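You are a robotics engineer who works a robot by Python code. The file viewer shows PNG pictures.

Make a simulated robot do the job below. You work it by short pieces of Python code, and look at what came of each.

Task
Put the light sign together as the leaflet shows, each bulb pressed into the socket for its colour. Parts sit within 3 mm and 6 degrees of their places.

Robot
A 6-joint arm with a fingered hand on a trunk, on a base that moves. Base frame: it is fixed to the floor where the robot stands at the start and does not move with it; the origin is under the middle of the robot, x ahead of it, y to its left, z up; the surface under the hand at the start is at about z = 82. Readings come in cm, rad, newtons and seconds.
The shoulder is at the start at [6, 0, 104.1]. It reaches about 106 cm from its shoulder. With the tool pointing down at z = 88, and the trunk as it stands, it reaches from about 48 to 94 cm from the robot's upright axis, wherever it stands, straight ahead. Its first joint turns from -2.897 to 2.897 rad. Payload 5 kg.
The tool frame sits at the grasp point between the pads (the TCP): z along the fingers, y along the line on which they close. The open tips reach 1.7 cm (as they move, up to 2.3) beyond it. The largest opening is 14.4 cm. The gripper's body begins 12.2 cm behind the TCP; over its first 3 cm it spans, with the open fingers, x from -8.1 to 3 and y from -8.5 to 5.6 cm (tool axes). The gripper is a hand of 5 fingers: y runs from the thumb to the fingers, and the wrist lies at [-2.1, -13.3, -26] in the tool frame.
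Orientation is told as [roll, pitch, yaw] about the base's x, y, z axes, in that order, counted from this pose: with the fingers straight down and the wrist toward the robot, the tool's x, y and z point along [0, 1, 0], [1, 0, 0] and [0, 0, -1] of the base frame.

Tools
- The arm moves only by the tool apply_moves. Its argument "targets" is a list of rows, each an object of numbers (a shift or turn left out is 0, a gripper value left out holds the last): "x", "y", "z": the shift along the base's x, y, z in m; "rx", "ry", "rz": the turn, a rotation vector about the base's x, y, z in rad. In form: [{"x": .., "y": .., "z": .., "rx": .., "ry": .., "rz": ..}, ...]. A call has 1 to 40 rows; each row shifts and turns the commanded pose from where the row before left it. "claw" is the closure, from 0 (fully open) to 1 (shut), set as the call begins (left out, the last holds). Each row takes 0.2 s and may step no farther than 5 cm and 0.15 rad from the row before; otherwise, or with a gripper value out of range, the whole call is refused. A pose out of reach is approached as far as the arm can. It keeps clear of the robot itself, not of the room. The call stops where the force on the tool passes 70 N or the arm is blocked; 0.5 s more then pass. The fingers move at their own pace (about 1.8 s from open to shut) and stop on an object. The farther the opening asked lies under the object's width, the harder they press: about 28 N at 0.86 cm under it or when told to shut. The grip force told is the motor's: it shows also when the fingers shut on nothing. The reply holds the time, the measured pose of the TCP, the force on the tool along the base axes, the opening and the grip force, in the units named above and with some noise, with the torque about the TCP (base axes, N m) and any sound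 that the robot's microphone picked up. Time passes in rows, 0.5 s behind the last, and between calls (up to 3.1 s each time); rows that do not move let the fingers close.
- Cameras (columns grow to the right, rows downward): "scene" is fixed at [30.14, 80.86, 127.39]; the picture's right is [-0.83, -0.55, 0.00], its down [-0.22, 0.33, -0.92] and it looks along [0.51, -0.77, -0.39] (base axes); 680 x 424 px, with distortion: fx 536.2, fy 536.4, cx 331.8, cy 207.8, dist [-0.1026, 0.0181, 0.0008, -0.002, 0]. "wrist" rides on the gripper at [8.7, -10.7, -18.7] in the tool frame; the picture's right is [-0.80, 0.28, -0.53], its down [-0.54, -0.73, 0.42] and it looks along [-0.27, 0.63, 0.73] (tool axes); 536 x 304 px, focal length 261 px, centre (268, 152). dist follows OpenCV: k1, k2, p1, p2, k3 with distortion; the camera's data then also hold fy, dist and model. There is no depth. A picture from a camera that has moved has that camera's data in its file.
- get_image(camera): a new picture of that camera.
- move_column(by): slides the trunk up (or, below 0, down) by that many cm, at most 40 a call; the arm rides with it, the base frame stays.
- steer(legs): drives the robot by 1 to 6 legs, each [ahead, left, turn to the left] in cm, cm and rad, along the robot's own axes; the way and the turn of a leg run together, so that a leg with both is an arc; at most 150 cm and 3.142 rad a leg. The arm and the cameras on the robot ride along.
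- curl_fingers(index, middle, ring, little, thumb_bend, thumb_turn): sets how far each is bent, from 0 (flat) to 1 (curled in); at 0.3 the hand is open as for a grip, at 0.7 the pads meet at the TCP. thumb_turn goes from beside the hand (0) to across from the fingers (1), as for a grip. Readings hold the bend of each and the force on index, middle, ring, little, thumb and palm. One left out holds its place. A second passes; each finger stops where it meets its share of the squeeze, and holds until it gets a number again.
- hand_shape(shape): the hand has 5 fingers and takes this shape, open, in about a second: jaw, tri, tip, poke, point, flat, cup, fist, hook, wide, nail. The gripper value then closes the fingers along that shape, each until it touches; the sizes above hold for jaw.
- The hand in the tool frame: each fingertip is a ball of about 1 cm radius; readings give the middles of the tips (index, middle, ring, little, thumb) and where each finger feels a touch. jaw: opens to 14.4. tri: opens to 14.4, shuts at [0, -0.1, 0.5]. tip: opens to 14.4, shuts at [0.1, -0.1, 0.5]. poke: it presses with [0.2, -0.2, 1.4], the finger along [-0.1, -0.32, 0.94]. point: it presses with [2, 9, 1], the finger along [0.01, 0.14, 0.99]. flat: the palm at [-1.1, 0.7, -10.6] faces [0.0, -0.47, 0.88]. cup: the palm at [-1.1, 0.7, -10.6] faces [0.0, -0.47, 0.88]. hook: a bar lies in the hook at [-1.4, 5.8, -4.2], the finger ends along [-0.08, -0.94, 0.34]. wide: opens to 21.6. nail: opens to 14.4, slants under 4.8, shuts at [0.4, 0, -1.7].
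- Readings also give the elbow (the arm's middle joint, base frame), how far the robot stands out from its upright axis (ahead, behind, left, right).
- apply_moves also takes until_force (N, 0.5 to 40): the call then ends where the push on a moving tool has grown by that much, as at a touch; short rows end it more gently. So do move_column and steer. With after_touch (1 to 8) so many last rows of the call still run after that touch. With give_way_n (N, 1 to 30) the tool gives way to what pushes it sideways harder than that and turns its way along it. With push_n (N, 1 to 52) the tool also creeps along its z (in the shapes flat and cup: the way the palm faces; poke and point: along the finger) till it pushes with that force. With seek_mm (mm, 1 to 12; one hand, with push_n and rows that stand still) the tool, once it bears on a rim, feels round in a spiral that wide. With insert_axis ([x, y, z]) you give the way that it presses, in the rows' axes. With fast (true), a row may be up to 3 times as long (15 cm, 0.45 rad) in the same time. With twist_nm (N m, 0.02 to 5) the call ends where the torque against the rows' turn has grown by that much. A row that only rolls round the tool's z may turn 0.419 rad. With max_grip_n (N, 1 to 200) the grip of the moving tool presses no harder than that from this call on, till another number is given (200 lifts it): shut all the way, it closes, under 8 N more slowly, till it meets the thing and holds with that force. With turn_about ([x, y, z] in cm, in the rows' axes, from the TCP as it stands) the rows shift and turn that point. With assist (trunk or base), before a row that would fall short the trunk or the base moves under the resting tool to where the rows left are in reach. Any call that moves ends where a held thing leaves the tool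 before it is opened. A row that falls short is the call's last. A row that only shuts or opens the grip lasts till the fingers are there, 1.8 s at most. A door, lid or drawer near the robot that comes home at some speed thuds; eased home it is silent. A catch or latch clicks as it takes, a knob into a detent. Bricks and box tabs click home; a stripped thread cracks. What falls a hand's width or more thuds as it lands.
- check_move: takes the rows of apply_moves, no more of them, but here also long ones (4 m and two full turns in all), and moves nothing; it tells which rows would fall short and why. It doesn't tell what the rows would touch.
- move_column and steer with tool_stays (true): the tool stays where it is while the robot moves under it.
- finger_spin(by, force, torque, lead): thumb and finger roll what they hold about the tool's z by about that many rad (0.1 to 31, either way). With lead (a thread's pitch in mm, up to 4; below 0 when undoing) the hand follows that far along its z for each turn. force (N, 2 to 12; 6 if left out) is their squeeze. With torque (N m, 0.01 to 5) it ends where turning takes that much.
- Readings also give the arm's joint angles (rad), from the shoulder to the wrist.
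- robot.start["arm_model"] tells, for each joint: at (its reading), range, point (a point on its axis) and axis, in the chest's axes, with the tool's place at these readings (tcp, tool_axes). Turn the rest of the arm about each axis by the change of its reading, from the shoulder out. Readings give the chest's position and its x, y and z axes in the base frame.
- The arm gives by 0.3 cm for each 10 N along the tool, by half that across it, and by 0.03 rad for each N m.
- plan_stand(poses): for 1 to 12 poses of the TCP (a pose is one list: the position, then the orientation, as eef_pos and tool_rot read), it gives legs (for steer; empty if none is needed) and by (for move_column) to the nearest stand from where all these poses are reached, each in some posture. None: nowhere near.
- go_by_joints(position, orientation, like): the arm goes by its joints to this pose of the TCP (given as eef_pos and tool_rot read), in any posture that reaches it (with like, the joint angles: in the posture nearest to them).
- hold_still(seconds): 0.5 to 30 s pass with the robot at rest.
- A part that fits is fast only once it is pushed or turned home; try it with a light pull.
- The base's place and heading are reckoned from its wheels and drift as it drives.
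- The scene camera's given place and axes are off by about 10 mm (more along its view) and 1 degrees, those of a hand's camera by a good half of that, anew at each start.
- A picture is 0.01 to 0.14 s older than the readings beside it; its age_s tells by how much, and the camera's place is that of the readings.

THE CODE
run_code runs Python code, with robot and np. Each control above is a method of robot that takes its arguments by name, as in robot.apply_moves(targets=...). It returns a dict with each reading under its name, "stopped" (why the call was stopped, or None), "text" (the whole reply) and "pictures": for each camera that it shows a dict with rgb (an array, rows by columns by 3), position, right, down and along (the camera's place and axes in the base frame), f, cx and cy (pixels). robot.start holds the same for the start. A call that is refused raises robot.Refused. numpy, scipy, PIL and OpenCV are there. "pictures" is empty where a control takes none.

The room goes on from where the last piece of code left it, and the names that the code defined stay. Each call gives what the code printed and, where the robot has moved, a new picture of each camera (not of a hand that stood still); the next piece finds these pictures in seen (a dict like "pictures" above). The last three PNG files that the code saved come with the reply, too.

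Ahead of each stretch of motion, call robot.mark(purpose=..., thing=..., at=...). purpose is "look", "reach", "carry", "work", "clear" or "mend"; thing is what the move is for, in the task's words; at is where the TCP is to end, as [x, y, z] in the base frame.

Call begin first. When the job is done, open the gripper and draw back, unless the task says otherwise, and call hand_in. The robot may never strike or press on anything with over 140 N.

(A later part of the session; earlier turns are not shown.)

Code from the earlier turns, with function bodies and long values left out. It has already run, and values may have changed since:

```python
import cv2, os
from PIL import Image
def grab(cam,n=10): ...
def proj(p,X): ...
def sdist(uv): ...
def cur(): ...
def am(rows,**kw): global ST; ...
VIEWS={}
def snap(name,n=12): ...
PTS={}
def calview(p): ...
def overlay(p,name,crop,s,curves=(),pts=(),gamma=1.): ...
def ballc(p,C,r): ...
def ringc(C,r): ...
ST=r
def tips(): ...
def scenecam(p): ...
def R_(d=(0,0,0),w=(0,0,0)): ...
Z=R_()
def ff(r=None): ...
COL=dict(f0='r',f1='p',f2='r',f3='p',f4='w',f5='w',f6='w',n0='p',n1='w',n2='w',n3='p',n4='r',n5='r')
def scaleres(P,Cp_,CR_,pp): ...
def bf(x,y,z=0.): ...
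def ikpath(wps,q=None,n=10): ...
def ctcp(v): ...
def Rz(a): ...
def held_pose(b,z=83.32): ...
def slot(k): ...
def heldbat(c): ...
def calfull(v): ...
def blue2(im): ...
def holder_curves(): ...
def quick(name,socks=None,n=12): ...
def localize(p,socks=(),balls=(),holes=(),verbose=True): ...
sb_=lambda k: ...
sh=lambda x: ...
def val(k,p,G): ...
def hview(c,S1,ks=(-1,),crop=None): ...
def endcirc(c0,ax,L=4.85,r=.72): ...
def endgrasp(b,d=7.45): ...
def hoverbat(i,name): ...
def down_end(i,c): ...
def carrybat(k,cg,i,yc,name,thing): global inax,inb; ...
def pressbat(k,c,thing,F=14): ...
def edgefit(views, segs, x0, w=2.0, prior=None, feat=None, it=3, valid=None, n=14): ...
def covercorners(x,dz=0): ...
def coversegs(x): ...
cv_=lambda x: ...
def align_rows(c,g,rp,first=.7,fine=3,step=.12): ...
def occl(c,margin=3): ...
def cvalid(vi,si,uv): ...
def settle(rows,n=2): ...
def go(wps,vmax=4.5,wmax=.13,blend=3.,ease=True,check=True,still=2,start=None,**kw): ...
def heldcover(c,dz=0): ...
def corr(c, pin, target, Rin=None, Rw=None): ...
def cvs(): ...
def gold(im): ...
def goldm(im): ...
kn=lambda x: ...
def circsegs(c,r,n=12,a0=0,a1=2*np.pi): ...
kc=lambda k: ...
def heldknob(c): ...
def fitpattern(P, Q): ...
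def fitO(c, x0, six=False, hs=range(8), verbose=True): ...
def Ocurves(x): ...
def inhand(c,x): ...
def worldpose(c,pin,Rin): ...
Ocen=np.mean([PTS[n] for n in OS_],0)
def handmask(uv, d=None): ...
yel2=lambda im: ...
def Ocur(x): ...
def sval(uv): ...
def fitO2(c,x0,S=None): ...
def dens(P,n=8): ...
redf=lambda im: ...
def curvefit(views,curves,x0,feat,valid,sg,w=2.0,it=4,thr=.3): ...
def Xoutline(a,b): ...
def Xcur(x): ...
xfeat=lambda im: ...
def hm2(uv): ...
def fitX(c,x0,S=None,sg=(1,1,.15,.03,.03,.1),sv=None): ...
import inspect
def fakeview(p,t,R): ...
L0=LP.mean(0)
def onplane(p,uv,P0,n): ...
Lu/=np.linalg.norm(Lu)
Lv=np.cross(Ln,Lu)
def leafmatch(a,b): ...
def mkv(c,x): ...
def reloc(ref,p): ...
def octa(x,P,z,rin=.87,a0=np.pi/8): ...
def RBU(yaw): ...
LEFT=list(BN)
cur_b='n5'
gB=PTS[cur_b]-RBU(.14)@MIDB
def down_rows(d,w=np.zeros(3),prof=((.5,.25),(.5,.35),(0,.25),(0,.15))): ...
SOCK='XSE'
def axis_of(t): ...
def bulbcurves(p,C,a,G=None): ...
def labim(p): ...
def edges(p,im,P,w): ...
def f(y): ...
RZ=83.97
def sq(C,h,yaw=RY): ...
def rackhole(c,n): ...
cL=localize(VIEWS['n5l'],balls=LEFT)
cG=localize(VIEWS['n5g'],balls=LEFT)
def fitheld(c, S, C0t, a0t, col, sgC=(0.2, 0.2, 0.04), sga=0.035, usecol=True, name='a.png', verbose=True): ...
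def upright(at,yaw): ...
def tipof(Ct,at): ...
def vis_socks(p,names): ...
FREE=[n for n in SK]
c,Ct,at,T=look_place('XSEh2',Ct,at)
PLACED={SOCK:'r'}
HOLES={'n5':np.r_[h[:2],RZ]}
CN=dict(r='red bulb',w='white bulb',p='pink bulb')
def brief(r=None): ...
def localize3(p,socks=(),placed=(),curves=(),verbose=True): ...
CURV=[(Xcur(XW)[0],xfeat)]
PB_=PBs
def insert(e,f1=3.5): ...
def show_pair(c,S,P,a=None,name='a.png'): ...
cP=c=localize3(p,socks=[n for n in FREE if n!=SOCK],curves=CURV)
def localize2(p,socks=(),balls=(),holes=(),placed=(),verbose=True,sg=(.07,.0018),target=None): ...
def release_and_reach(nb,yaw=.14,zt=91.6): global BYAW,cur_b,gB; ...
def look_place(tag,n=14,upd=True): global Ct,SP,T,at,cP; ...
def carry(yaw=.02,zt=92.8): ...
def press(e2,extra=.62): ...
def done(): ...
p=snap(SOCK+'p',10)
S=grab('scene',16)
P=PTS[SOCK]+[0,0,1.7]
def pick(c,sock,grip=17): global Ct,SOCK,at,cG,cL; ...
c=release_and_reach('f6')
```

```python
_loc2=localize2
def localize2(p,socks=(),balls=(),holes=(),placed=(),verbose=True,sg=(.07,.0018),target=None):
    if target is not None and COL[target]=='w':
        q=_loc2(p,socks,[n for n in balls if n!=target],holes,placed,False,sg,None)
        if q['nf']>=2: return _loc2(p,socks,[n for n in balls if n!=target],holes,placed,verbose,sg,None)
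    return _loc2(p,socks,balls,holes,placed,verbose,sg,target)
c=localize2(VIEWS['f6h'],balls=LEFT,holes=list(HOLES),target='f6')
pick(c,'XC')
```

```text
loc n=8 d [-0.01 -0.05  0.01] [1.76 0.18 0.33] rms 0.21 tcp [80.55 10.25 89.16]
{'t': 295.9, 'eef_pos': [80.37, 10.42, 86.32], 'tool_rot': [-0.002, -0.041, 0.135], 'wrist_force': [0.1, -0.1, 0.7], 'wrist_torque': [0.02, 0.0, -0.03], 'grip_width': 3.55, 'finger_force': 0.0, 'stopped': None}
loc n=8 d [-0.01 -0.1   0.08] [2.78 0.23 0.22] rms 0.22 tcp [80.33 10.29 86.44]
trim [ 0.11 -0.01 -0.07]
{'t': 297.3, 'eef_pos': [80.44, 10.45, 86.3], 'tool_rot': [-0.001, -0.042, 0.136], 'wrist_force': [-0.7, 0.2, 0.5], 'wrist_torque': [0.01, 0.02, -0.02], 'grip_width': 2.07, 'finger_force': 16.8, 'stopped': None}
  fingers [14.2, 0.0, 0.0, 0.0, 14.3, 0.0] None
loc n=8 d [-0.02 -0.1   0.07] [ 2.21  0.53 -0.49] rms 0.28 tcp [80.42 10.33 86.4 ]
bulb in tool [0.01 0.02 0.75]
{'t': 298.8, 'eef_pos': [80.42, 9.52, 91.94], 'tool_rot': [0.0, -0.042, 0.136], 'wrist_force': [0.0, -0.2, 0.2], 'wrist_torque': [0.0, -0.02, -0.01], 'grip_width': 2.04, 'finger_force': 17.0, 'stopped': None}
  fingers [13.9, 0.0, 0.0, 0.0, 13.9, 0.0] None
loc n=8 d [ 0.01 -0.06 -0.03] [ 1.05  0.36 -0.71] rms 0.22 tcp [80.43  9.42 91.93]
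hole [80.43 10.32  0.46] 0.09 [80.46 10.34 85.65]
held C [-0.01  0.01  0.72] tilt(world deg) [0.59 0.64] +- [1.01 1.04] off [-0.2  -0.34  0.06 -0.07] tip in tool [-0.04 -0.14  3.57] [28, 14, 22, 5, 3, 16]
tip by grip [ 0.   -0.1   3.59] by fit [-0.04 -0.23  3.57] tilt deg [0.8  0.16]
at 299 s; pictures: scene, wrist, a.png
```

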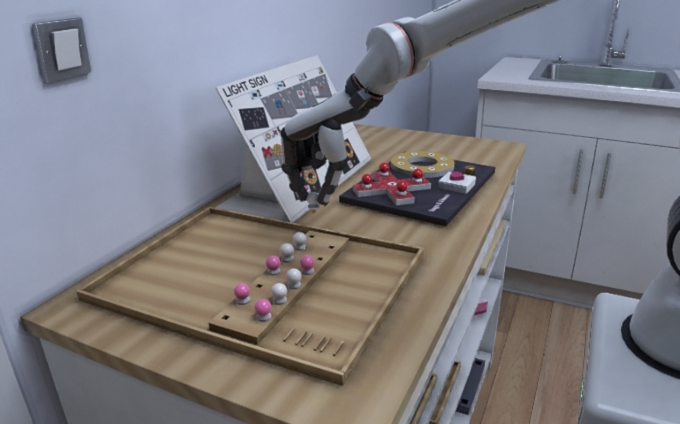

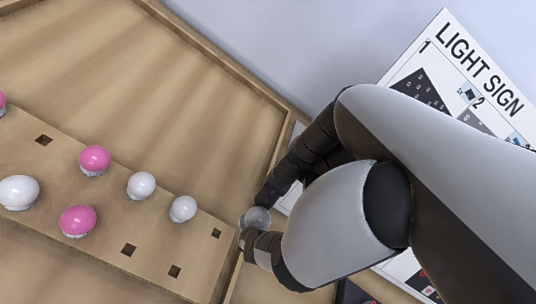

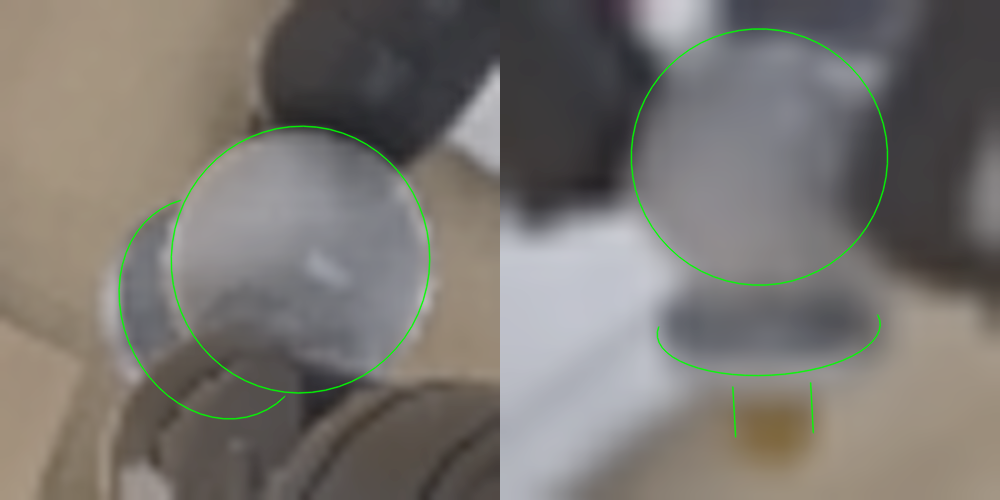

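```python
at=Ct-np.array([-.005,-.11,3.57]);at/=np.linalg.norm(at)
def carry(yaw=.02,zt=92.9):
    Rp=upright(at,yaw);gH=PTS[SOCK]+[0,0,.8]-Rp@tipof(Ct,at)
    p1=cur()[0];u=(gH-p1)*[1,1,0];u/=np.linalg.norm(u)
    go([(np.r_[(p1+6*u)[:2],zt],None),(np.r_[(gH-1.*u)[:2],zt],Rp),(gH,Rp)],blend=2.);brief()
    e=look_place(SOCK+'h');assert np.linalg.norm(e[:2])<.7
    dz=e[2]+.25
    am([R_([e[0]*.38,e[1]*.38,dz/2])]*2+[Z]*2);brief()
    e=look_place(SOCK+'h2',upd=False)
    if np.linalg.norm(e[:2])>.06:
        am([R_([e[0],e[1],min(e[2],-.1)]),Z,Z]);brief()
        e=look_place(SOCK+'h3',upd=False)
    return e
e=carry()
```

```text
{'t': 301.0, 'eef_pos': [77.86, -16.91, 89.67], 'tool_rot': [0.001, -0.045, 0.023], 'wrist_force': [0.3, 0.8, 0.3], 'wrist_torque': [-0.01, -0.03, -0.03], 'grip_width': 2.04, 'finger_force': 17.2, 'stopped': None}
  fingers [13.7, 0.0, 0.0, 0.0, 13.7, 0.0] None
loc3 n=1 [71] d [-0.01 -0.01  0.11] [-1.36 -0.57 -0.61] rms 0.05 tcp [ 77.95 -16.98  89.79]
held C [-0.05  0.01  0.71] tilt(world deg) [0.06 0.1 ] +- [0.44 0.45] off [ 0.25  0.21 -0.    0.07] tip in tool [-0.05 -0.12  3.56] [26, 23, 5, 5, 16]
tip [ 78.   -17.01  86.22] err [-0.12  0.13 -0.8 ]
{'t': 301.9, 'eef_pos': [77.85, -16.85, 89.27], 'tool_rot': [-0.001, -0.045, 0.023], 'wrist_force': [0.0, -0.5, 0.5], 'wrist_torque': [-0.01, 0.01, -0.02], 'grip_width': 2.04, 'finger_force': 17.4, 'stopped': None}
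  fingers [13.6, 0.0, 0.1, 0.1, 13.7, 0.1] None
loc3 n=1 [70] d [0.09 0.05 0.07] [-0.93 -0.56 -0.46] rms 0.04 tcp [ 77.88 -16.84  89.32]
held C [-0.03  0.01  0.72] tilt(world deg) [-0.16  0.01] +- [0.44 0.45] off [-0.17  0.11  0.    0.4 ] tip in tool [-0.02 -0.11  3.56] [27, 22, 5, 5, 16]
tip [ 77.93 -16.87  85.74] err [-0.04 -0.01 -0.33]
at 302 s; pictures: scene, wrist, b.png, a.png
```

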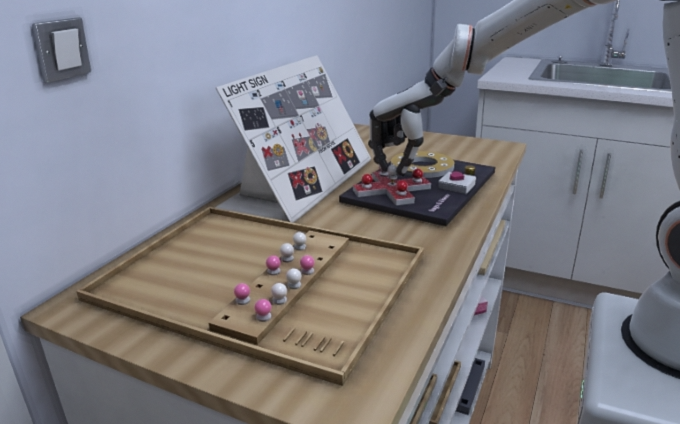

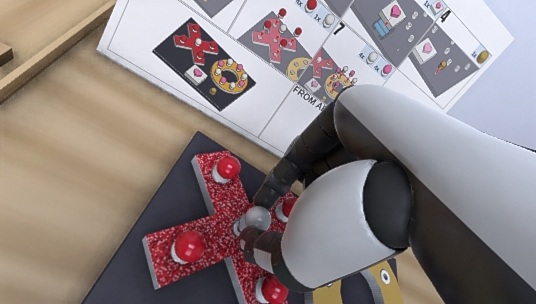

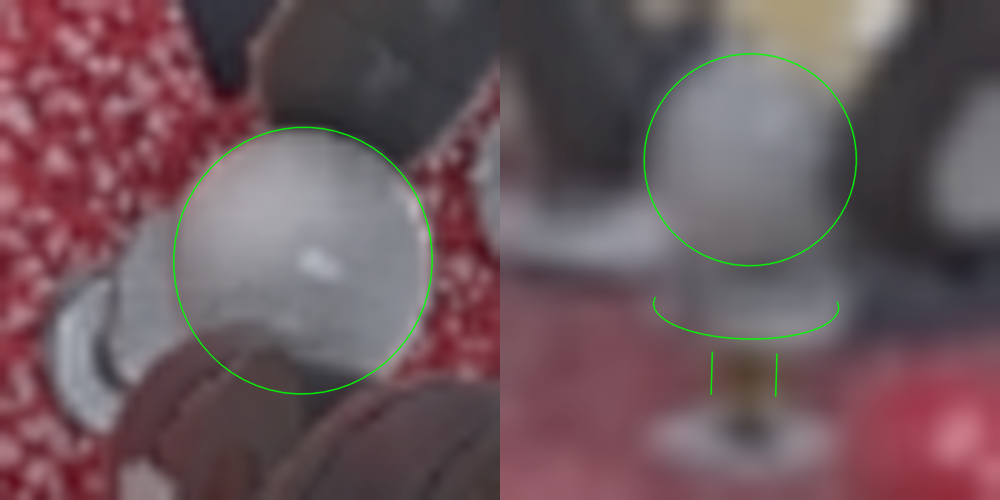

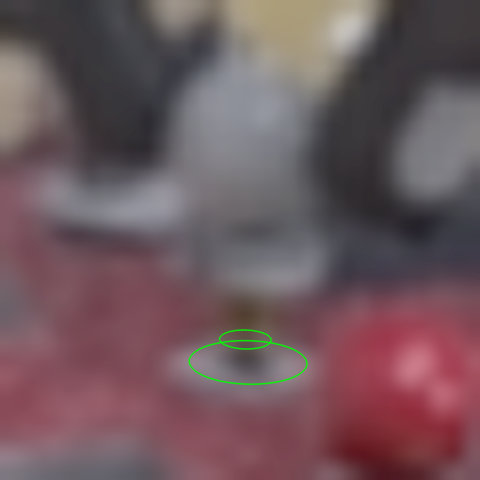

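```python
def insert(e,f1=3.5):
    p0=cur()[0];thing=CN[COL[cur_b]]
    robot.mark(purpose='work',thing=thing,at=[float(p0[0]+e[0]),float(p0[1]+e[1]),float(p0[2]+e[2]-1.3)])
    tot=-e[2]+.56;k=max(3,int(np.ceil(tot/.18)))
    r=am([R_([e[0],e[1],-tot/k])]+[R_([0,0,-tot/k])]*(k-1)+[Z],until_force=f1);brief();print([l for l in r['text'].split('\n') if 'mean' in l])
    e2=look_place(SOCK+'d',upd=False)
    if e2[2]<.33: print('NOT ENTERED');return False
    return press(e2)
def press(e2,extra=.62):
    F=np.array(ST['wrist_force'][:2]);lat=np.clip(F*(np.abs(F)>1.2)*.02,-.08,.08)
    rest=1.17-e2[2]+extra;k=int(np.ceil(rest/.2))
    r=am([R_([lat[0]/2,lat[1]/2,-rest/k])]*2+[R_([0,0,-rest/k])]*(k-2),until_force=18);brief()
    ok='snap' in str(r.get('heard'))
    p=snap(SOCK+'p',10);c=localize3(p,socks=[n for n in FREE if n!=SOCK],placed=[n for n in PLACED if PLACED[n]!='r'],curves=CURV);S=grab('scene',16)
    P=PTS[SOCK]+[0,0,1.7];print('seat in tool',c['Rt'].T@(P-c['tcp']),'held',Ct);show_pair(c,S,P)
    if ok: done()
    print('SNAPPED' if ok else 'NO SNAP');return ok
ok=insert(np.array([-.02,0,e[2]]))
```

```text
{'t': 303.3, 'eef_pos': [77.85, -16.76, 88.59], 'tool_rot': [-0.001, -0.046, 0.022], 'wrist_force': [0.4, -0.2, 3.2], 'wrist_torque': [-0.02, -0.03, -0.06], 'grip_width': 2.04, 'finger_force': 17.2, 'stopped': None}
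  fingers [15.2, 0.1, 0.1, 0.0, 14.0, 0.0] None
[]
loc3 n=1 [67] d [0.03 0.02 0.06] [-1.13 -0.46 -0.32] rms 0.04 tcp [ 77.88 -16.77  88.6 ]
held C [-0.05  0.04  0.7 ] tilt(world deg) [-0.25  0.07] +- [0.44 0.45] off [ 0.31  0.09  0.   -0.05] tip in tool [-0.04 -0.08  3.55] [27, 23, 4, 4, 14]
tip [ 77.94 -16.81  85.03] err [-0.06 -0.07  0.39]
{'t': 305.2, 'eef_pos': [77.89, -16.76, 87.68], 'tool_rot': [-0.002, -0.05, 0.021], 'wrist_force': [0.6, 2.5, 17.8], 'wrist_torque': [0.0, -0.03, 0.04], 'grip_width': 2.07, 'finger_force': 16.9, 'stopped': None}
  fingers [19.9, 0.0, 0.0, 0.1, 19.3, 0.0] snap
loc3 n=1 [64] d [ 0.04 -0.04  0.06] [-1.09 -0.46  0.53] rms 0.04 tcp [ 77.88 -16.82  87.78]
seat in tool [-0.06 -0.03  0.66] held [-0.02  0.01  0.72]
SNAPPED
at 305 s; pictures: scene, wrist, b.png, a.png
```

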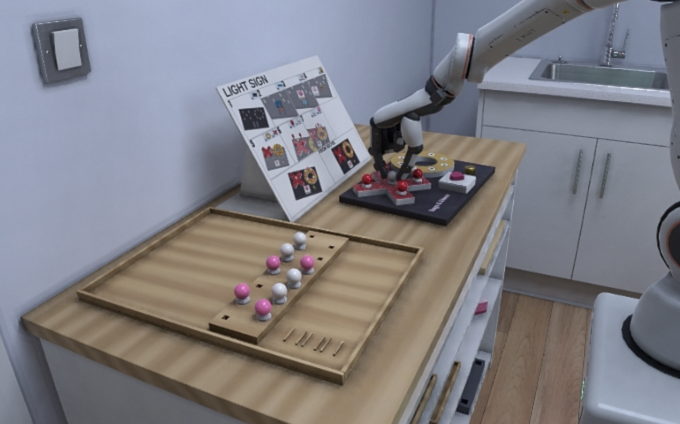

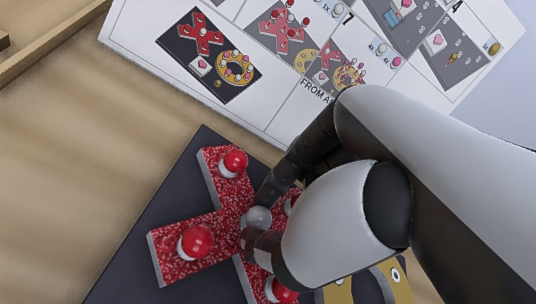

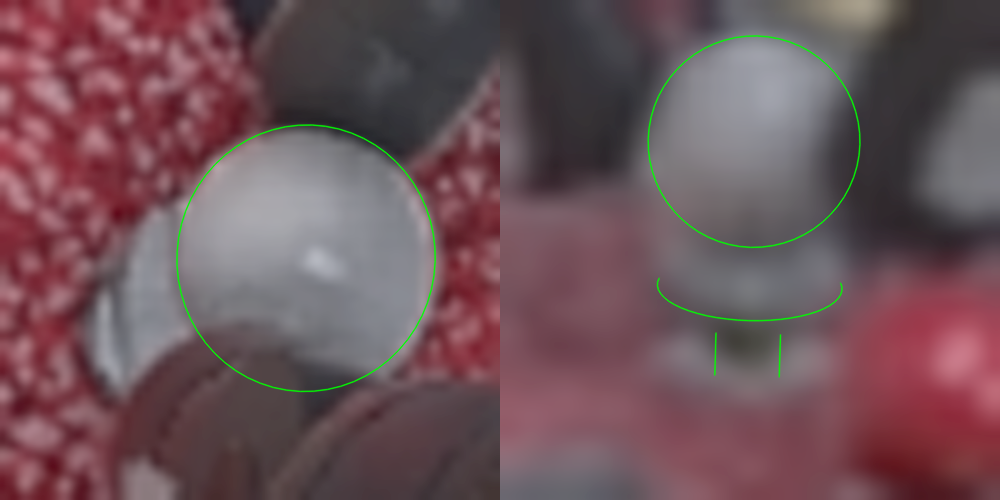

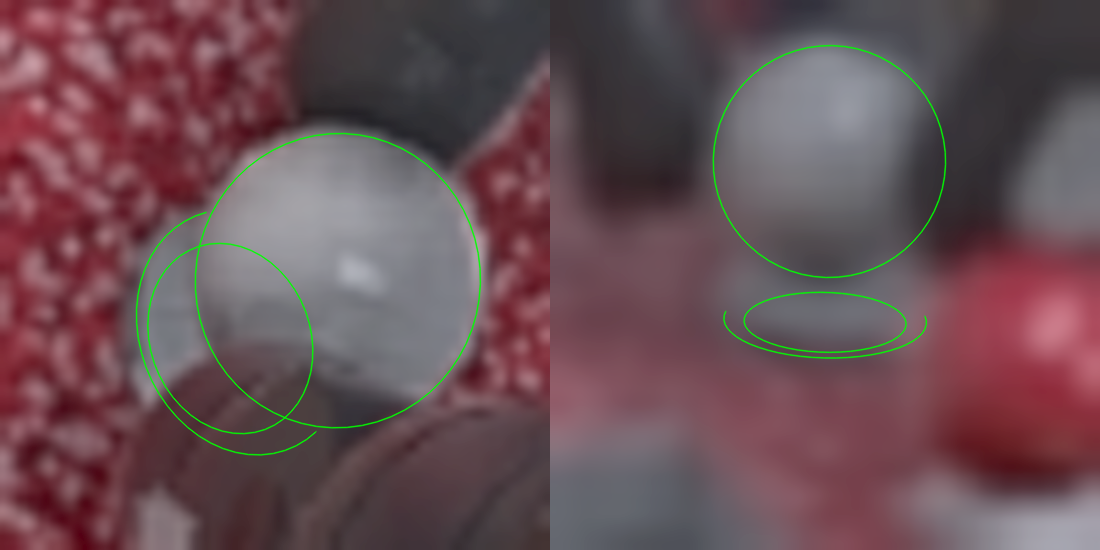

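```python
def rect(c,u0,u1,v0,v1,s=40):
    su=np.sign(-Lu[1]);sv=np.sign(Lv[2])
    U,V=np.meshgrid(np.arange(u0,u1,1/s),np.arange(v1,v0,-1/s));P=L0+U[...,None]*Lu*su+V[...,None]*Lv*sv
    uv=proj(c,P.reshape(-1,3)).reshape(U.shape+(2,)).astype(np.float32)
    return cv2.remap(c['rgb'].astype(np.uint8),uv[...,0],uv[...,1],cv2.INTER_CUBIC)
for nm in ('leaf1',):
    try: q=calview(VIEWS[nm])
    except Exception as ex: print(ex);q=VIEWS[nm]
    Image.fromarray(rect(q,-25,19,-13,21,26)).save('a.png')
    Image.fromarray(rect(q,-2,15,-12,1,60)).save('b.png')
```

```text
at 305 s; pictures: a.png, b.png
```

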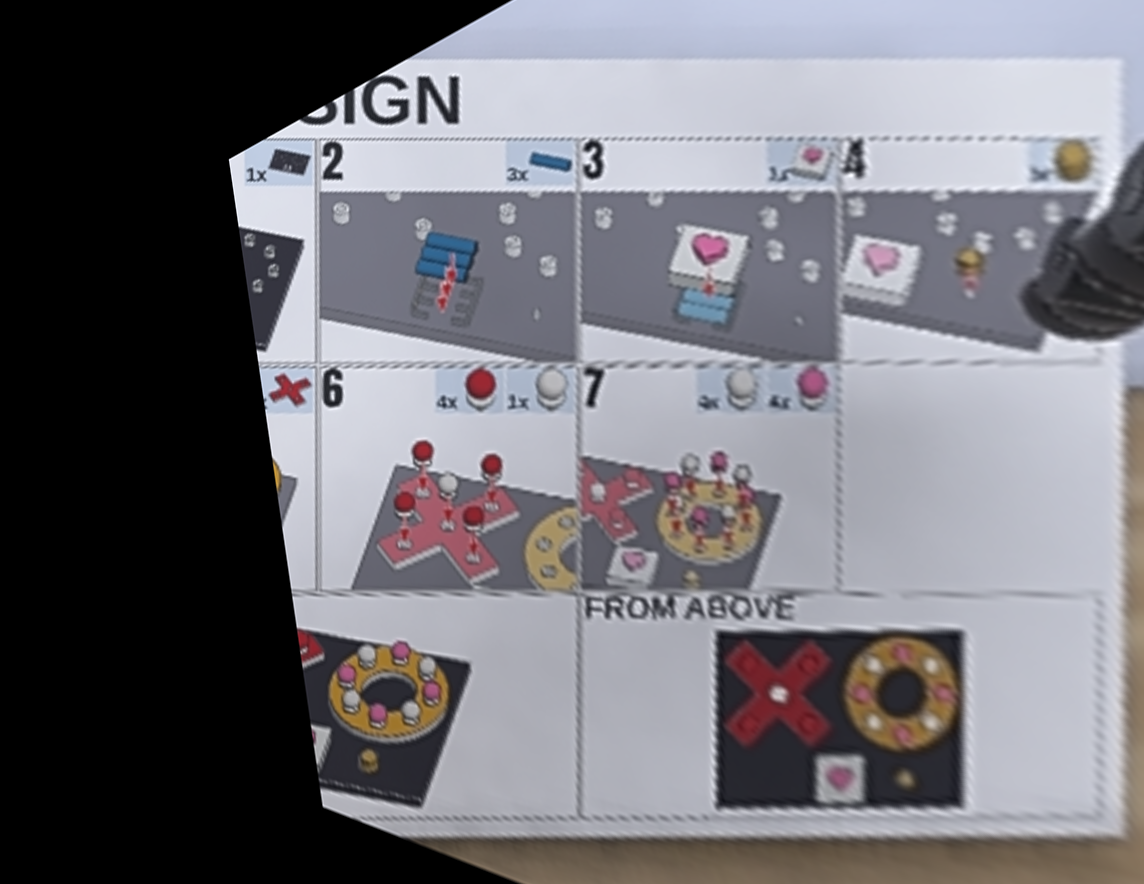

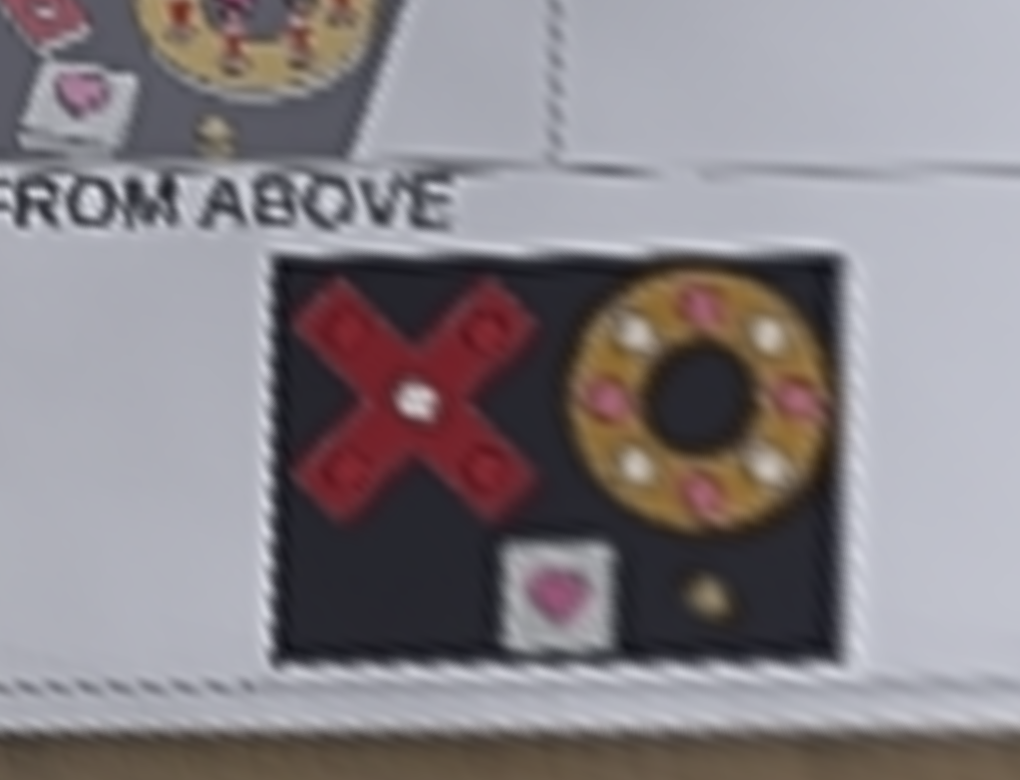

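```python
src=inspect.getsource(pick).replace("t2=tipof(Ct,af)-[0,.09,0];tp=.65*t1+.35*t2","t2=tipof(Ct,af)-[0,.05,0];tp=.78*t1+.22*t2")
exec(src)
c=release_and_reach('n3',zt=91.8)
S=grab('scene',20);sc=scenecam(S)
overlay(sc,'b.png',(340,130,460,220),8,curves=[bulbcurves(sc,PB_[n],np.array([0,0,1.]))['sph'] for n in PB_]);
pick(c,'OE')
```

```text
{'t': 306.5, 'eef_pos': [77.77, -16.8, 89.58], 'tool_rot': [-0.002, -0.042, 0.024], 'wrist_force': [0.5, -0.6, 0.2], 'wrist_torque': [0.01, 0.01, 0.02], 'grip_width': 3.67, 'finger_force': 0.1, 'stopped': None}
{'t': 309.8, 'eef_pos': [73.71, 20.8, 88.67], 'tool_rot': [0.001, -0.044, 0.137], 'wrist_force': [-0.2, 0.1, -0.3], 'wrist_torque': [-0.01, 0.02, 0.0], 'grip_width': 3.63, 'finger_force': 0.2, 'stopped': None}
  fingers [0.0, 0.0, 0.0, 0.0, 0.1, 0.0] None
  target fit r 1.14 e 0.017
loc n=8 d [ 0.03 -0.01  0.04] [ 1.51  0.09 -0.49] rms 0.10 tcp [73.77 20.76 88.76]
to go [ 0.17 -0.05 -2.38]
{'t': 311.4, 'eef_pos': [74.06, 20.6, 86.3], 'tool_rot': [-0.003, -0.042, 0.138], 'wrist_force': [0.3, 0.3, 0.3], 'wrist_torque': [-0.02, -0.01, 0.02], 'grip_width': 3.63, 'finger_force': 0.1, 'stopped': None}
  target fit r 1.16 e 0.017
loc n=8 d [0.02 0.05 0.03] [ 1.7  -0.33 -0.44] rms 0.11 tcp [74.05 20.69 86.3 ]
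trim [-0.12  0.03  0.08]
{'t': 312.9, 'eef_pos': [73.95, 20.7, 86.4], 'tool_rot': [-0.003, -0.042, 0.138], 'wrist_force': [-0.8, -0.9, 0.1], 'wrist_torque': [0.0, 0.0, 0.05], 'grip_width': 1.88, 'finger_force': 16.9, 'stopped': None}
  fingers [14.4, 0.1, 0.0, 0.0, 14.7, 0.0] None
loc n=7 d [ 0.04 -0.03  0.01] [ 2.03 -0.2  -0.6 ] rms 0.10 tcp [73.95 20.64 86.4 ]
bulb in tool [ 0.14 -0.    0.75]
{'t': 314.4, 'eef_pos': [74.0, 19.85, 91.93], 'tool_rot': [-0.002, -0.042, 0.138], 'wrist_force': [-0.3, -0.6, -0.6], 'wrist_torque': [0.0, -0.03, 0.0], 'grip_width': 1.85, 'finger_force': 16.8, 'stopped': None}
  fingers [14.5, 0.1, 0.0, 0.1, 14.3, 0.0] None
loc n=7 d [ 0.01 -0.05  0.05] [ 1.01 -0.44 -0.25] rms 0.08 tcp [73.97 19.78 92.07]
hole [73.96 20.82  0.45] 0.10 [73.95 20.78 85.65]
held C [0.21 0.18 0.76] tilt(world deg) [1.09 1.09] +- [0.98 1.02] off [ 0.13  0.12  0.08 -0.18] tip in tool [ 0.17 -0.    3.6 ] [28, 13, 25, 5, 4, 15]
tip by grip [ 0.16 -0.09  3.6 ] by fit [ 0.17 -0.05  3.6 ] tilt deg [2.74 1.53]
at 314 s; pictures: scene, wrist, b.png, a.png
```

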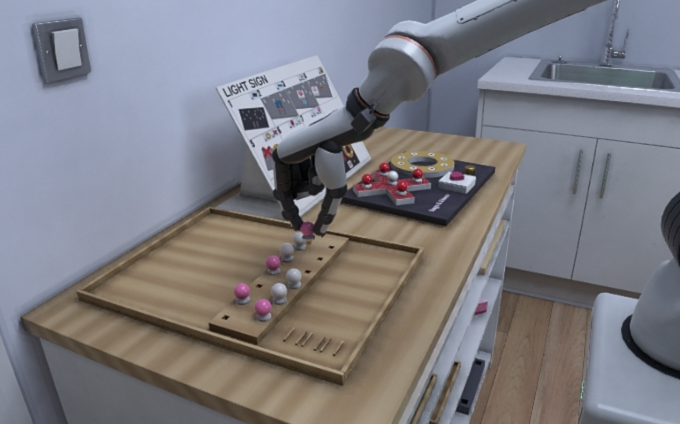

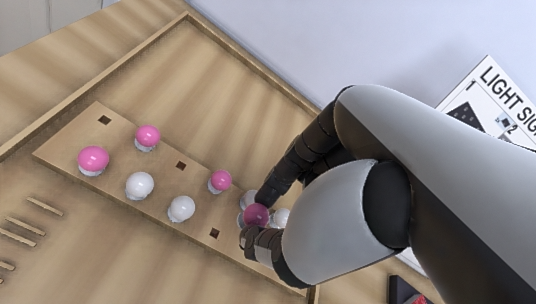

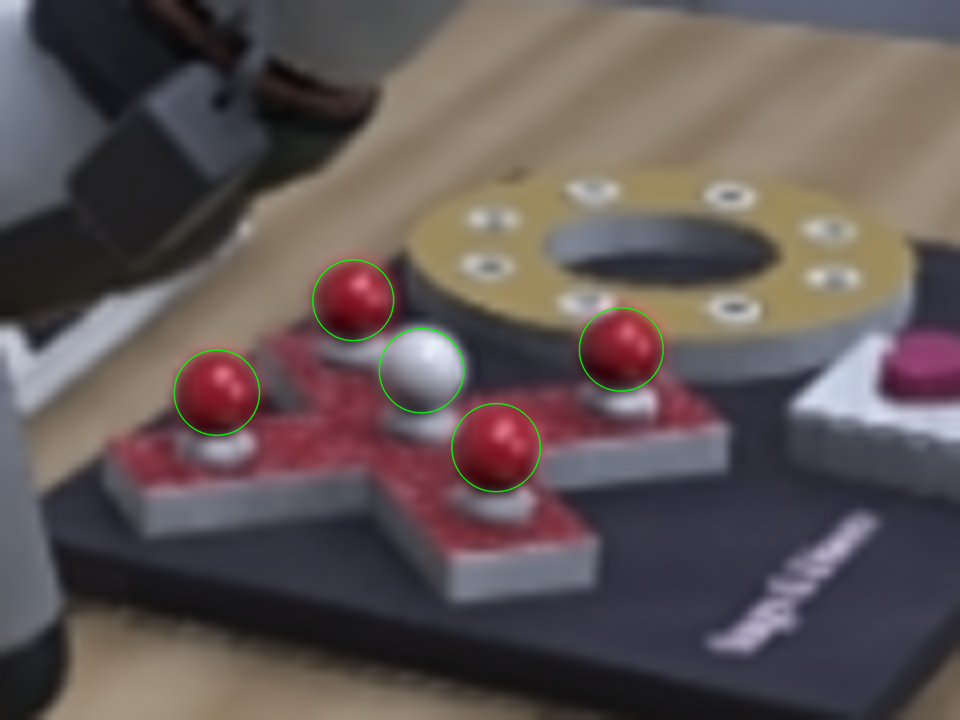

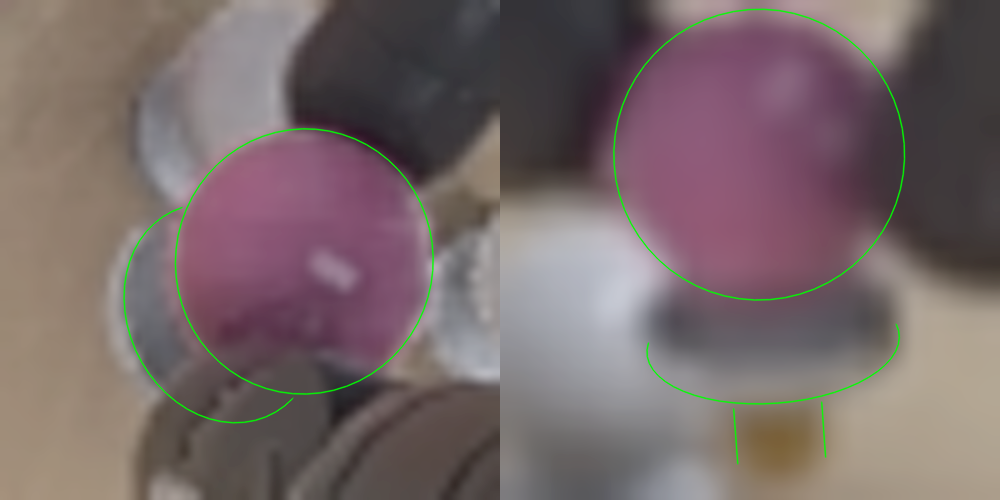

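```python
e=carry(zt=93.1)
overlay(cP,'c.png',(0,40,400,304),2.5,curves=[ringc(PTS[n],.4) for n in FREE]+[ballc(cP,PB_[n],1.14) for n in PB_]);
```

```text
{'t': 318.8, 'eef_pos': [78.19, -39.61, 89.84], 'tool_rot': [0.02, -0.089, 0.019], 'wrist_force': [-1.1, 0.3, 0.0], 'wrist_torque': [0.01, -0.02, 0.01], 'grip_width': 1.82, 'finger_force': 17.0, 'stopped': None}
  fingers [14.3, 0.0, 0.0, 0.0, 14.0, 0.0] None
loc3 n=7 [63] d [-0.03  0.08  0.07] [0.72 1.06 1.06] rms 0.05 tcp [ 78.14 -39.62  89.97]
held C [0.24 0.17 0.75] tilt(world deg) [ 0.05 -0.18] +- [0.44 0.46] off [-0.25 -0.01 -0.    0.09] tip in tool [ 0.18 -0.08  3.59] [27, 24, 5, 5, 13]
tip [ 78.37 -39.37  86.38] err [ 0.04 -0.07 -0.97]
{'t': 319.7, 'eef_pos': [78.13, -39.61, 89.21], 'tool_rot': [0.02, -0.089, 0.019], 'wrist_force': [-0.5, -0.3, 0.4], 'wrist_torque': [0.01, 0.02, 0.01], 'grip_width': 1.82, 'finger_force': 17.3, 'stopped': None}
  fingers [14.2, 0.1, 0.1, 0.0, 13.9, 0.0] None
loc3 n=7 [62] d [-0.01  0.04  0.12] [0.8  0.83 0.21] rms 0.06 tcp [ 78.18 -39.58  89.37]
held C [0.25 0.18 0.75] tilt(world deg) [ 0.16 -0.14] +- [0.44 0.45] off [-0.1   0.01 -0.    0.06] tip in tool [ 0.19 -0.08  3.59] [27, 24, 4, 5, 12]
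tip [ 78.4  -39.32  85.78] err [ 0.   -0.12 -0.37]
{'t': 320.6, 'eef_pos': [78.17, -39.72, 88.69], 'tool_rot': [0.02, -0.087, 0.019], 'wrist_force': [-0.3, 0.8, -0.3], 'wrist_torque': [-0.02, -0.07, 0.03], 'grip_width': 1.82, 'finger_force': 17.3, 'stopped': None}
  fingers [14.2, 0.0, 0.0, 0.1, 14.0, 0.0] None
loc3 n=7 [60] d [ 0.08 -0.05  0.1 ] [1.29 0.02 0.37] rms 0.04 tcp [ 78.22 -39.75  88.92]
held C [0.24 0.18 0.75] tilt(world deg) [ 0.23 -0.17] +- [0.44 0.46] off [-0.15  0.09  0.    0.11] tip in tool [ 0.19 -0.08  3.59] [27, 24, 5, 5, 15]
tip [ 78.44 -39.49  85.34] err [-0.03  0.04  0.08]
at 321 s; pictures: scene, wrist, b.png, a.png, c.png
```

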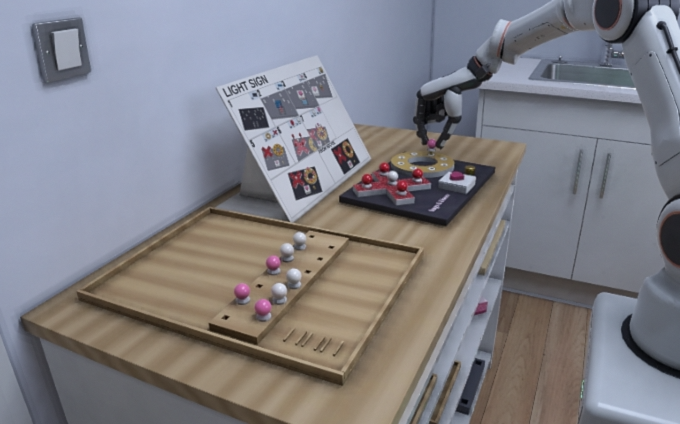

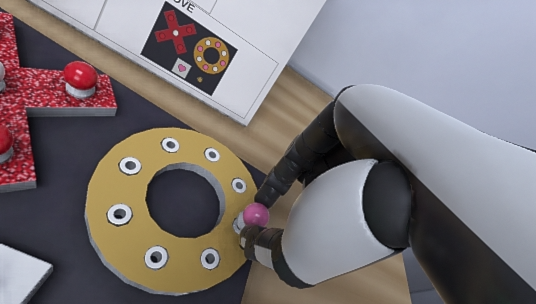

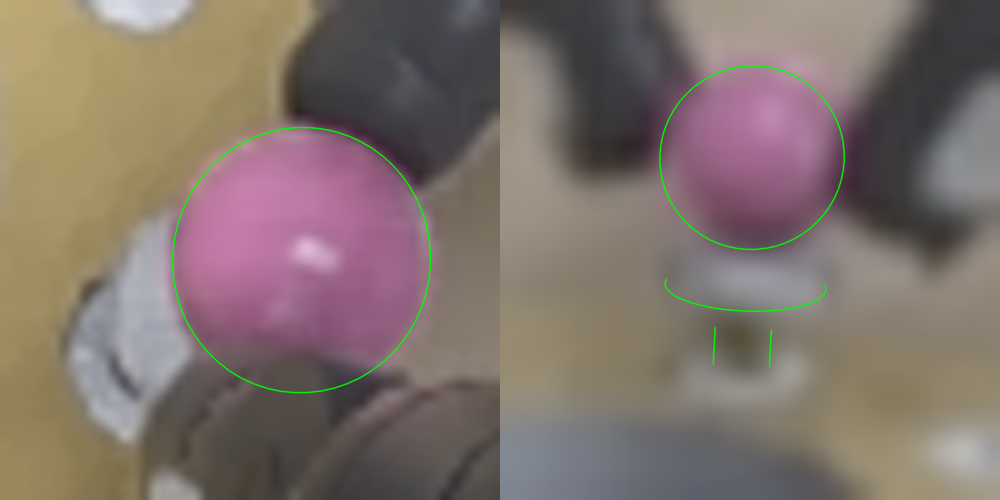

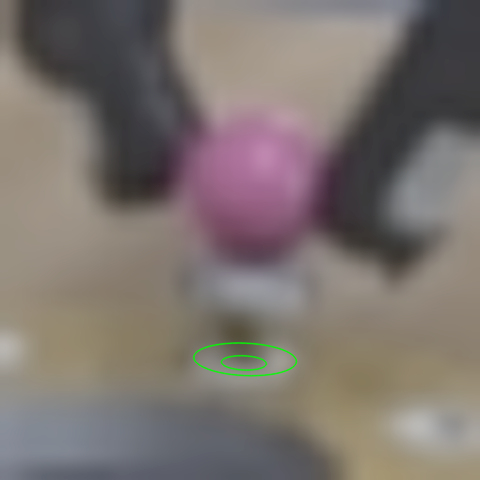

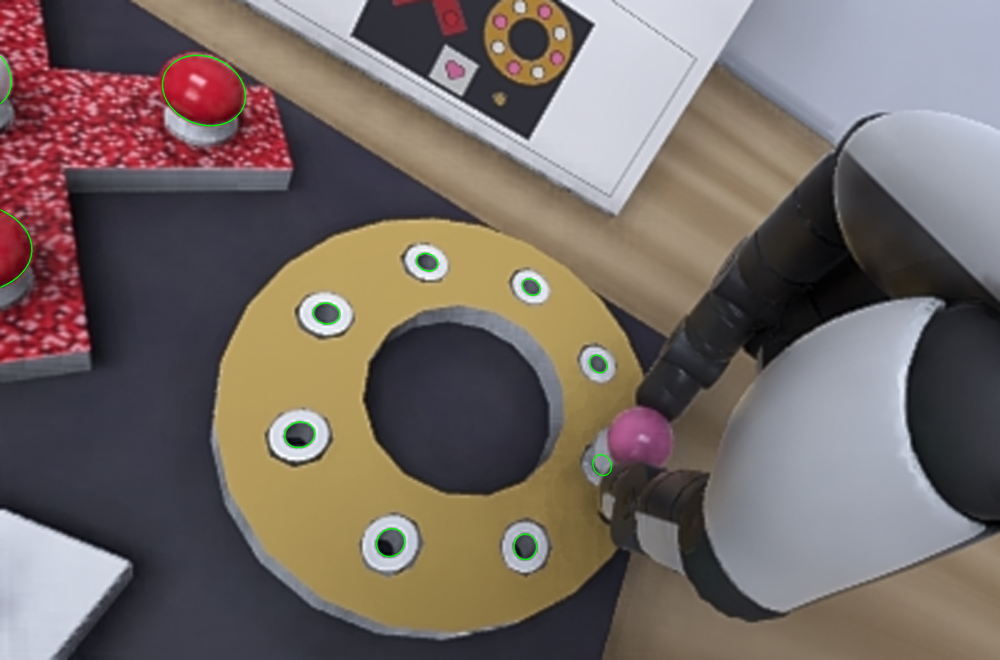

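```python
ok=insert(np.array([-.03,0.,e[2]]))
```

```text
{'t': 321.6, 'eef_pos': [78.17, -39.69, 88.58], 'tool_rot': [0.02, -0.089, 0.019], 'wrist_force': [-0.1, -0.4, 2.2], 'wrist_torque': [-0.04, -0.01, -0.01], 'grip_width': 1.82, 'finger_force': 16.3, 'stopped': None}
  fingers [15.0, 0.0, 0.0, 0.0, 14.9, 0.1] None
[]
loc3 n=7 [64] d [-0.    0.04  0.06] [0.71 0.75 0.93] rms 0.05 tcp [ 78.14 -39.61  88.66]
held C [0.25 0.19 0.75] tilt(world deg) [ 0.27 -0.08] +- [0.45 0.46] off [ 0.4  -0.01 -0.   -0.06] tip in tool [ 0.2  -0.07  3.59] [27, 24, 5, 4, 15]
tip [ 78.37 -39.36  85.08] err [ 0.04 -0.09  0.34]
{'t': 323.5, 'eef_pos': [78.23, -39.73, 87.66], 'tool_rot': [0.018, -0.091, 0.019], 'wrist_force': [-1.4, 0.2, 13.4], 'wrist_torque': [0.03, 0.04, 0.03], 'grip_width': 1.85, 'finger_force': 17.3, 'stopped': None}
  fingers [16.9, 0.1, 0.0, 0.0, 18.3, 0.0] snap
loc3 n=7 [60] d [-0.01  0.04  0.14] [1.06 0.05 0.57] rms 0.05 tcp [ 78.18 -39.72  87.79]
seat in tool [0.25 0.17 0.69] held [0.22 0.18 0.76]
SNAPPED
at 324 s; pictures: scene, wrist, b.png, a.png
```

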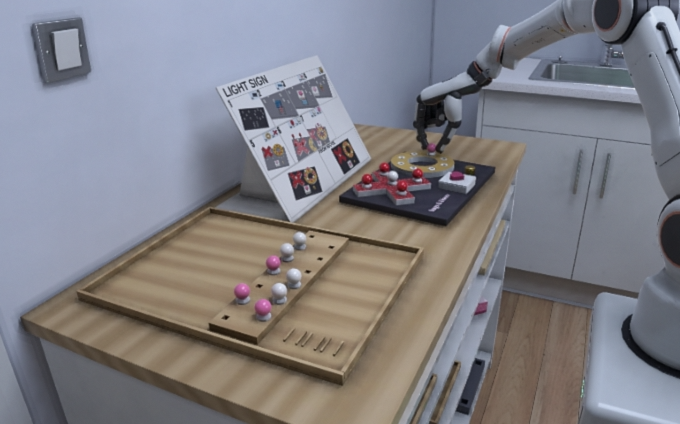

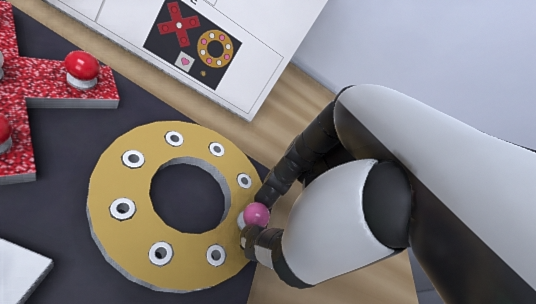

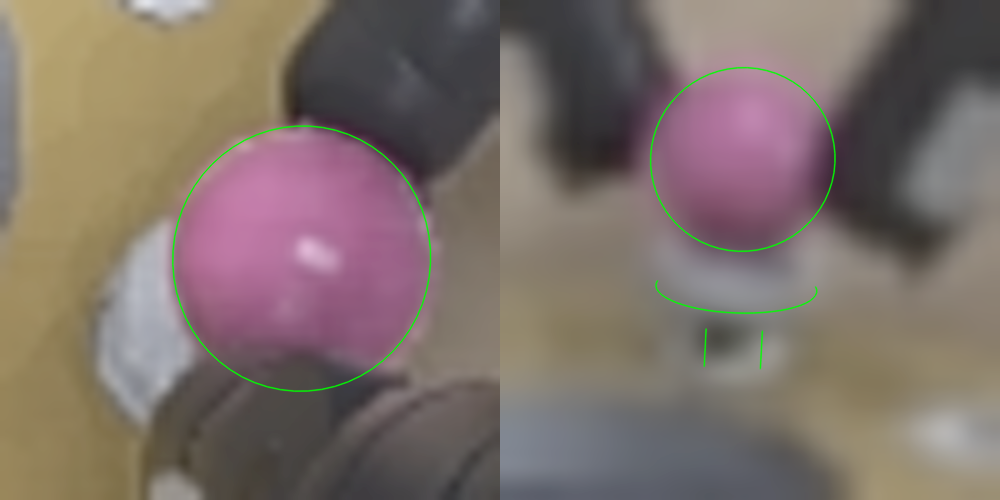

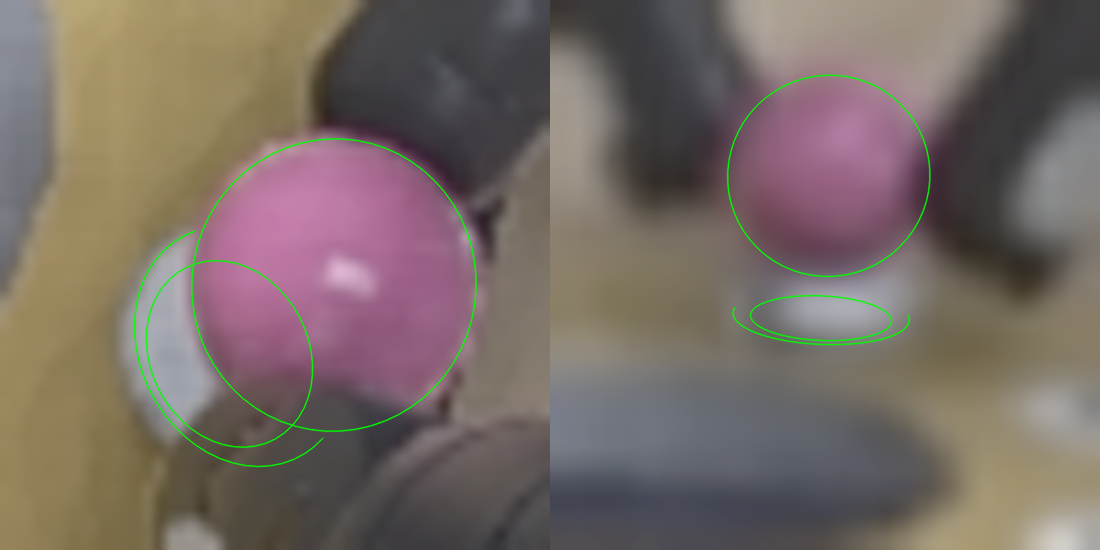

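```python
def Oc(x): return [ringc([x[0],x[1],85.36],x[2])]
xs=[]
for nm in ('OEh','OEh2','OEh3','OEd'):
    q=localize2(VIEWS[nm],socks=[n for n in FREE],verbose=False)
    x,e,n,cov=curvefit([q],Oc,np.r_[Ocen[:2],8.0],yel2,lambda vi,uv:(sdist(uv)>5)&(uv[:,0]<215)&(uv[:,1]<299),np.array([.3,.3,.5]),w=2.5);print(x,e,n);xs.append(x)
OW_=np.mean(xs,0);CURV=CURV[:1]+[(Oc(OW_)[0],yel2)]
c=release_and_reach('f3',zt=91.8)
pick(c,'OW')
```

```text
[ 78.31 -33.85   7.64] 0.12420420238737453 [30]
[ 78.31 -33.83   7.62] 0.15360587978555373 [29]
[ 78.3  -33.83   7.62] 0.20453058398516713 [29]
[ 78.31 -33.82   7.63] 0.2475178492269383 [29]
{'t': 324.8, 'eef_pos': [78.27, -39.73, 89.52], 'tool_rot': [0.02, -0.087, 0.019], 'wrist_force': [-1.0, 0.0, 0.0], 'wrist_torque': [0.01, 0.02, -0.01], 'grip_width': 3.53, 'finger_force': 0.1, 'stopped': None}
{'t': 329.7, 'eef_pos': [78.57, 23.48, 88.92], 'tool_rot': [0.003, -0.045, 0.139], 'wrist_force': [-0.1, -0.8, -0.7], 'wrist_torque': [0.01, 0.0, -0.01], 'grip_width': 3.59, 'finger_force': 0.1, 'stopped': None}
  fingers [0.0, 0.1, 0.0, 0.0, 0.1, 0.0] None
  target fit r 1.15 e 0.015
loc n=8 d [-0.08 -0.04  0.03] [ 0.56  0.66 -0.46] rms 0.08 tcp [78.51 23.47 88.93]
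to go [ 0.09  0.17 -2.53]
{'t': 331.1, 'eef_pos': [78.45, 23.75, 86.48], 'tool_rot': [0.0, -0.042, 0.138], 'wrist_force': [0.3, 0.5, 0.3], 'wrist_torque': [-0.01, 0.01, -0.02], 'grip_width': 3.59, 'finger_force': 0.0, 'stopped': None}
  target fit r 1.14 e 0.017
loc n=8 d [ 0.01 -0.05  0.09] [ 0.86 -0.    0.91] rms 0.08 tcp [78.5  23.68 86.53]
trim [ 0.09 -0.04 -0.13]
{'t': 332.6, 'eef_pos': [78.74, 23.72, 86.38], 'tool_rot': [-0.002, -0.043, 0.139], 'wrist_force': [1.0, -0.8, -0.1], 'wrist_torque': [0.0, -0.05, 0.01], 'grip_width': 1.84, 'finger_force': 17.1, 'stopped': None}
  fingers [14.9, 0.1, 0.0, 0.1, 14.6, 0.0] None
loc n=7 d [-0.02 -0.01 -0.01] [ 1.25  0.33 -0.08] rms 0.10 tcp [78.65 23.69 86.43]
bulb in tool [ 0.02 -0.06  0.76]
{'t': 334.1, 'eef_pos': [78.78, 22.87, 92.18], 'tool_rot': [0.0, -0.043, 0.139], 'wrist_force': [-0.2, 0.0, -0.4], 'wrist_torque': [0.0, 0.0, 0.01], 'grip_width': 1.79, 'finger_force': 16.5, 'stopped': None}
  fingers [14.5, 0.1, 0.1, 0.0, 15.0, 0.1] None
loc n=7 d [-0.04 -0.   -0.02] [0.74 0.37 0.36] rms 0.09 tcp [78.65 22.84 92.08]
hole [78.61 23.72  0.45] 0.09 [78.62 23.7  85.67]
held C [ 0.16 -0.16  0.76] tilt(world deg) [-0.93  0.53] +- [1.   0.99] off [-0.3  -0.27 -0.31 -0.24] tip in tool [ 0.13 -0.24  3.61] [27, 13, 14, 4, 5, 16]
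tip by grip [ 0.04 -0.2   3.61] by fit [ 0.13 -0.29  3.61] tilt deg [-1.49  1.86]
at 334 s; pictures: scene, wrist, a.png
```

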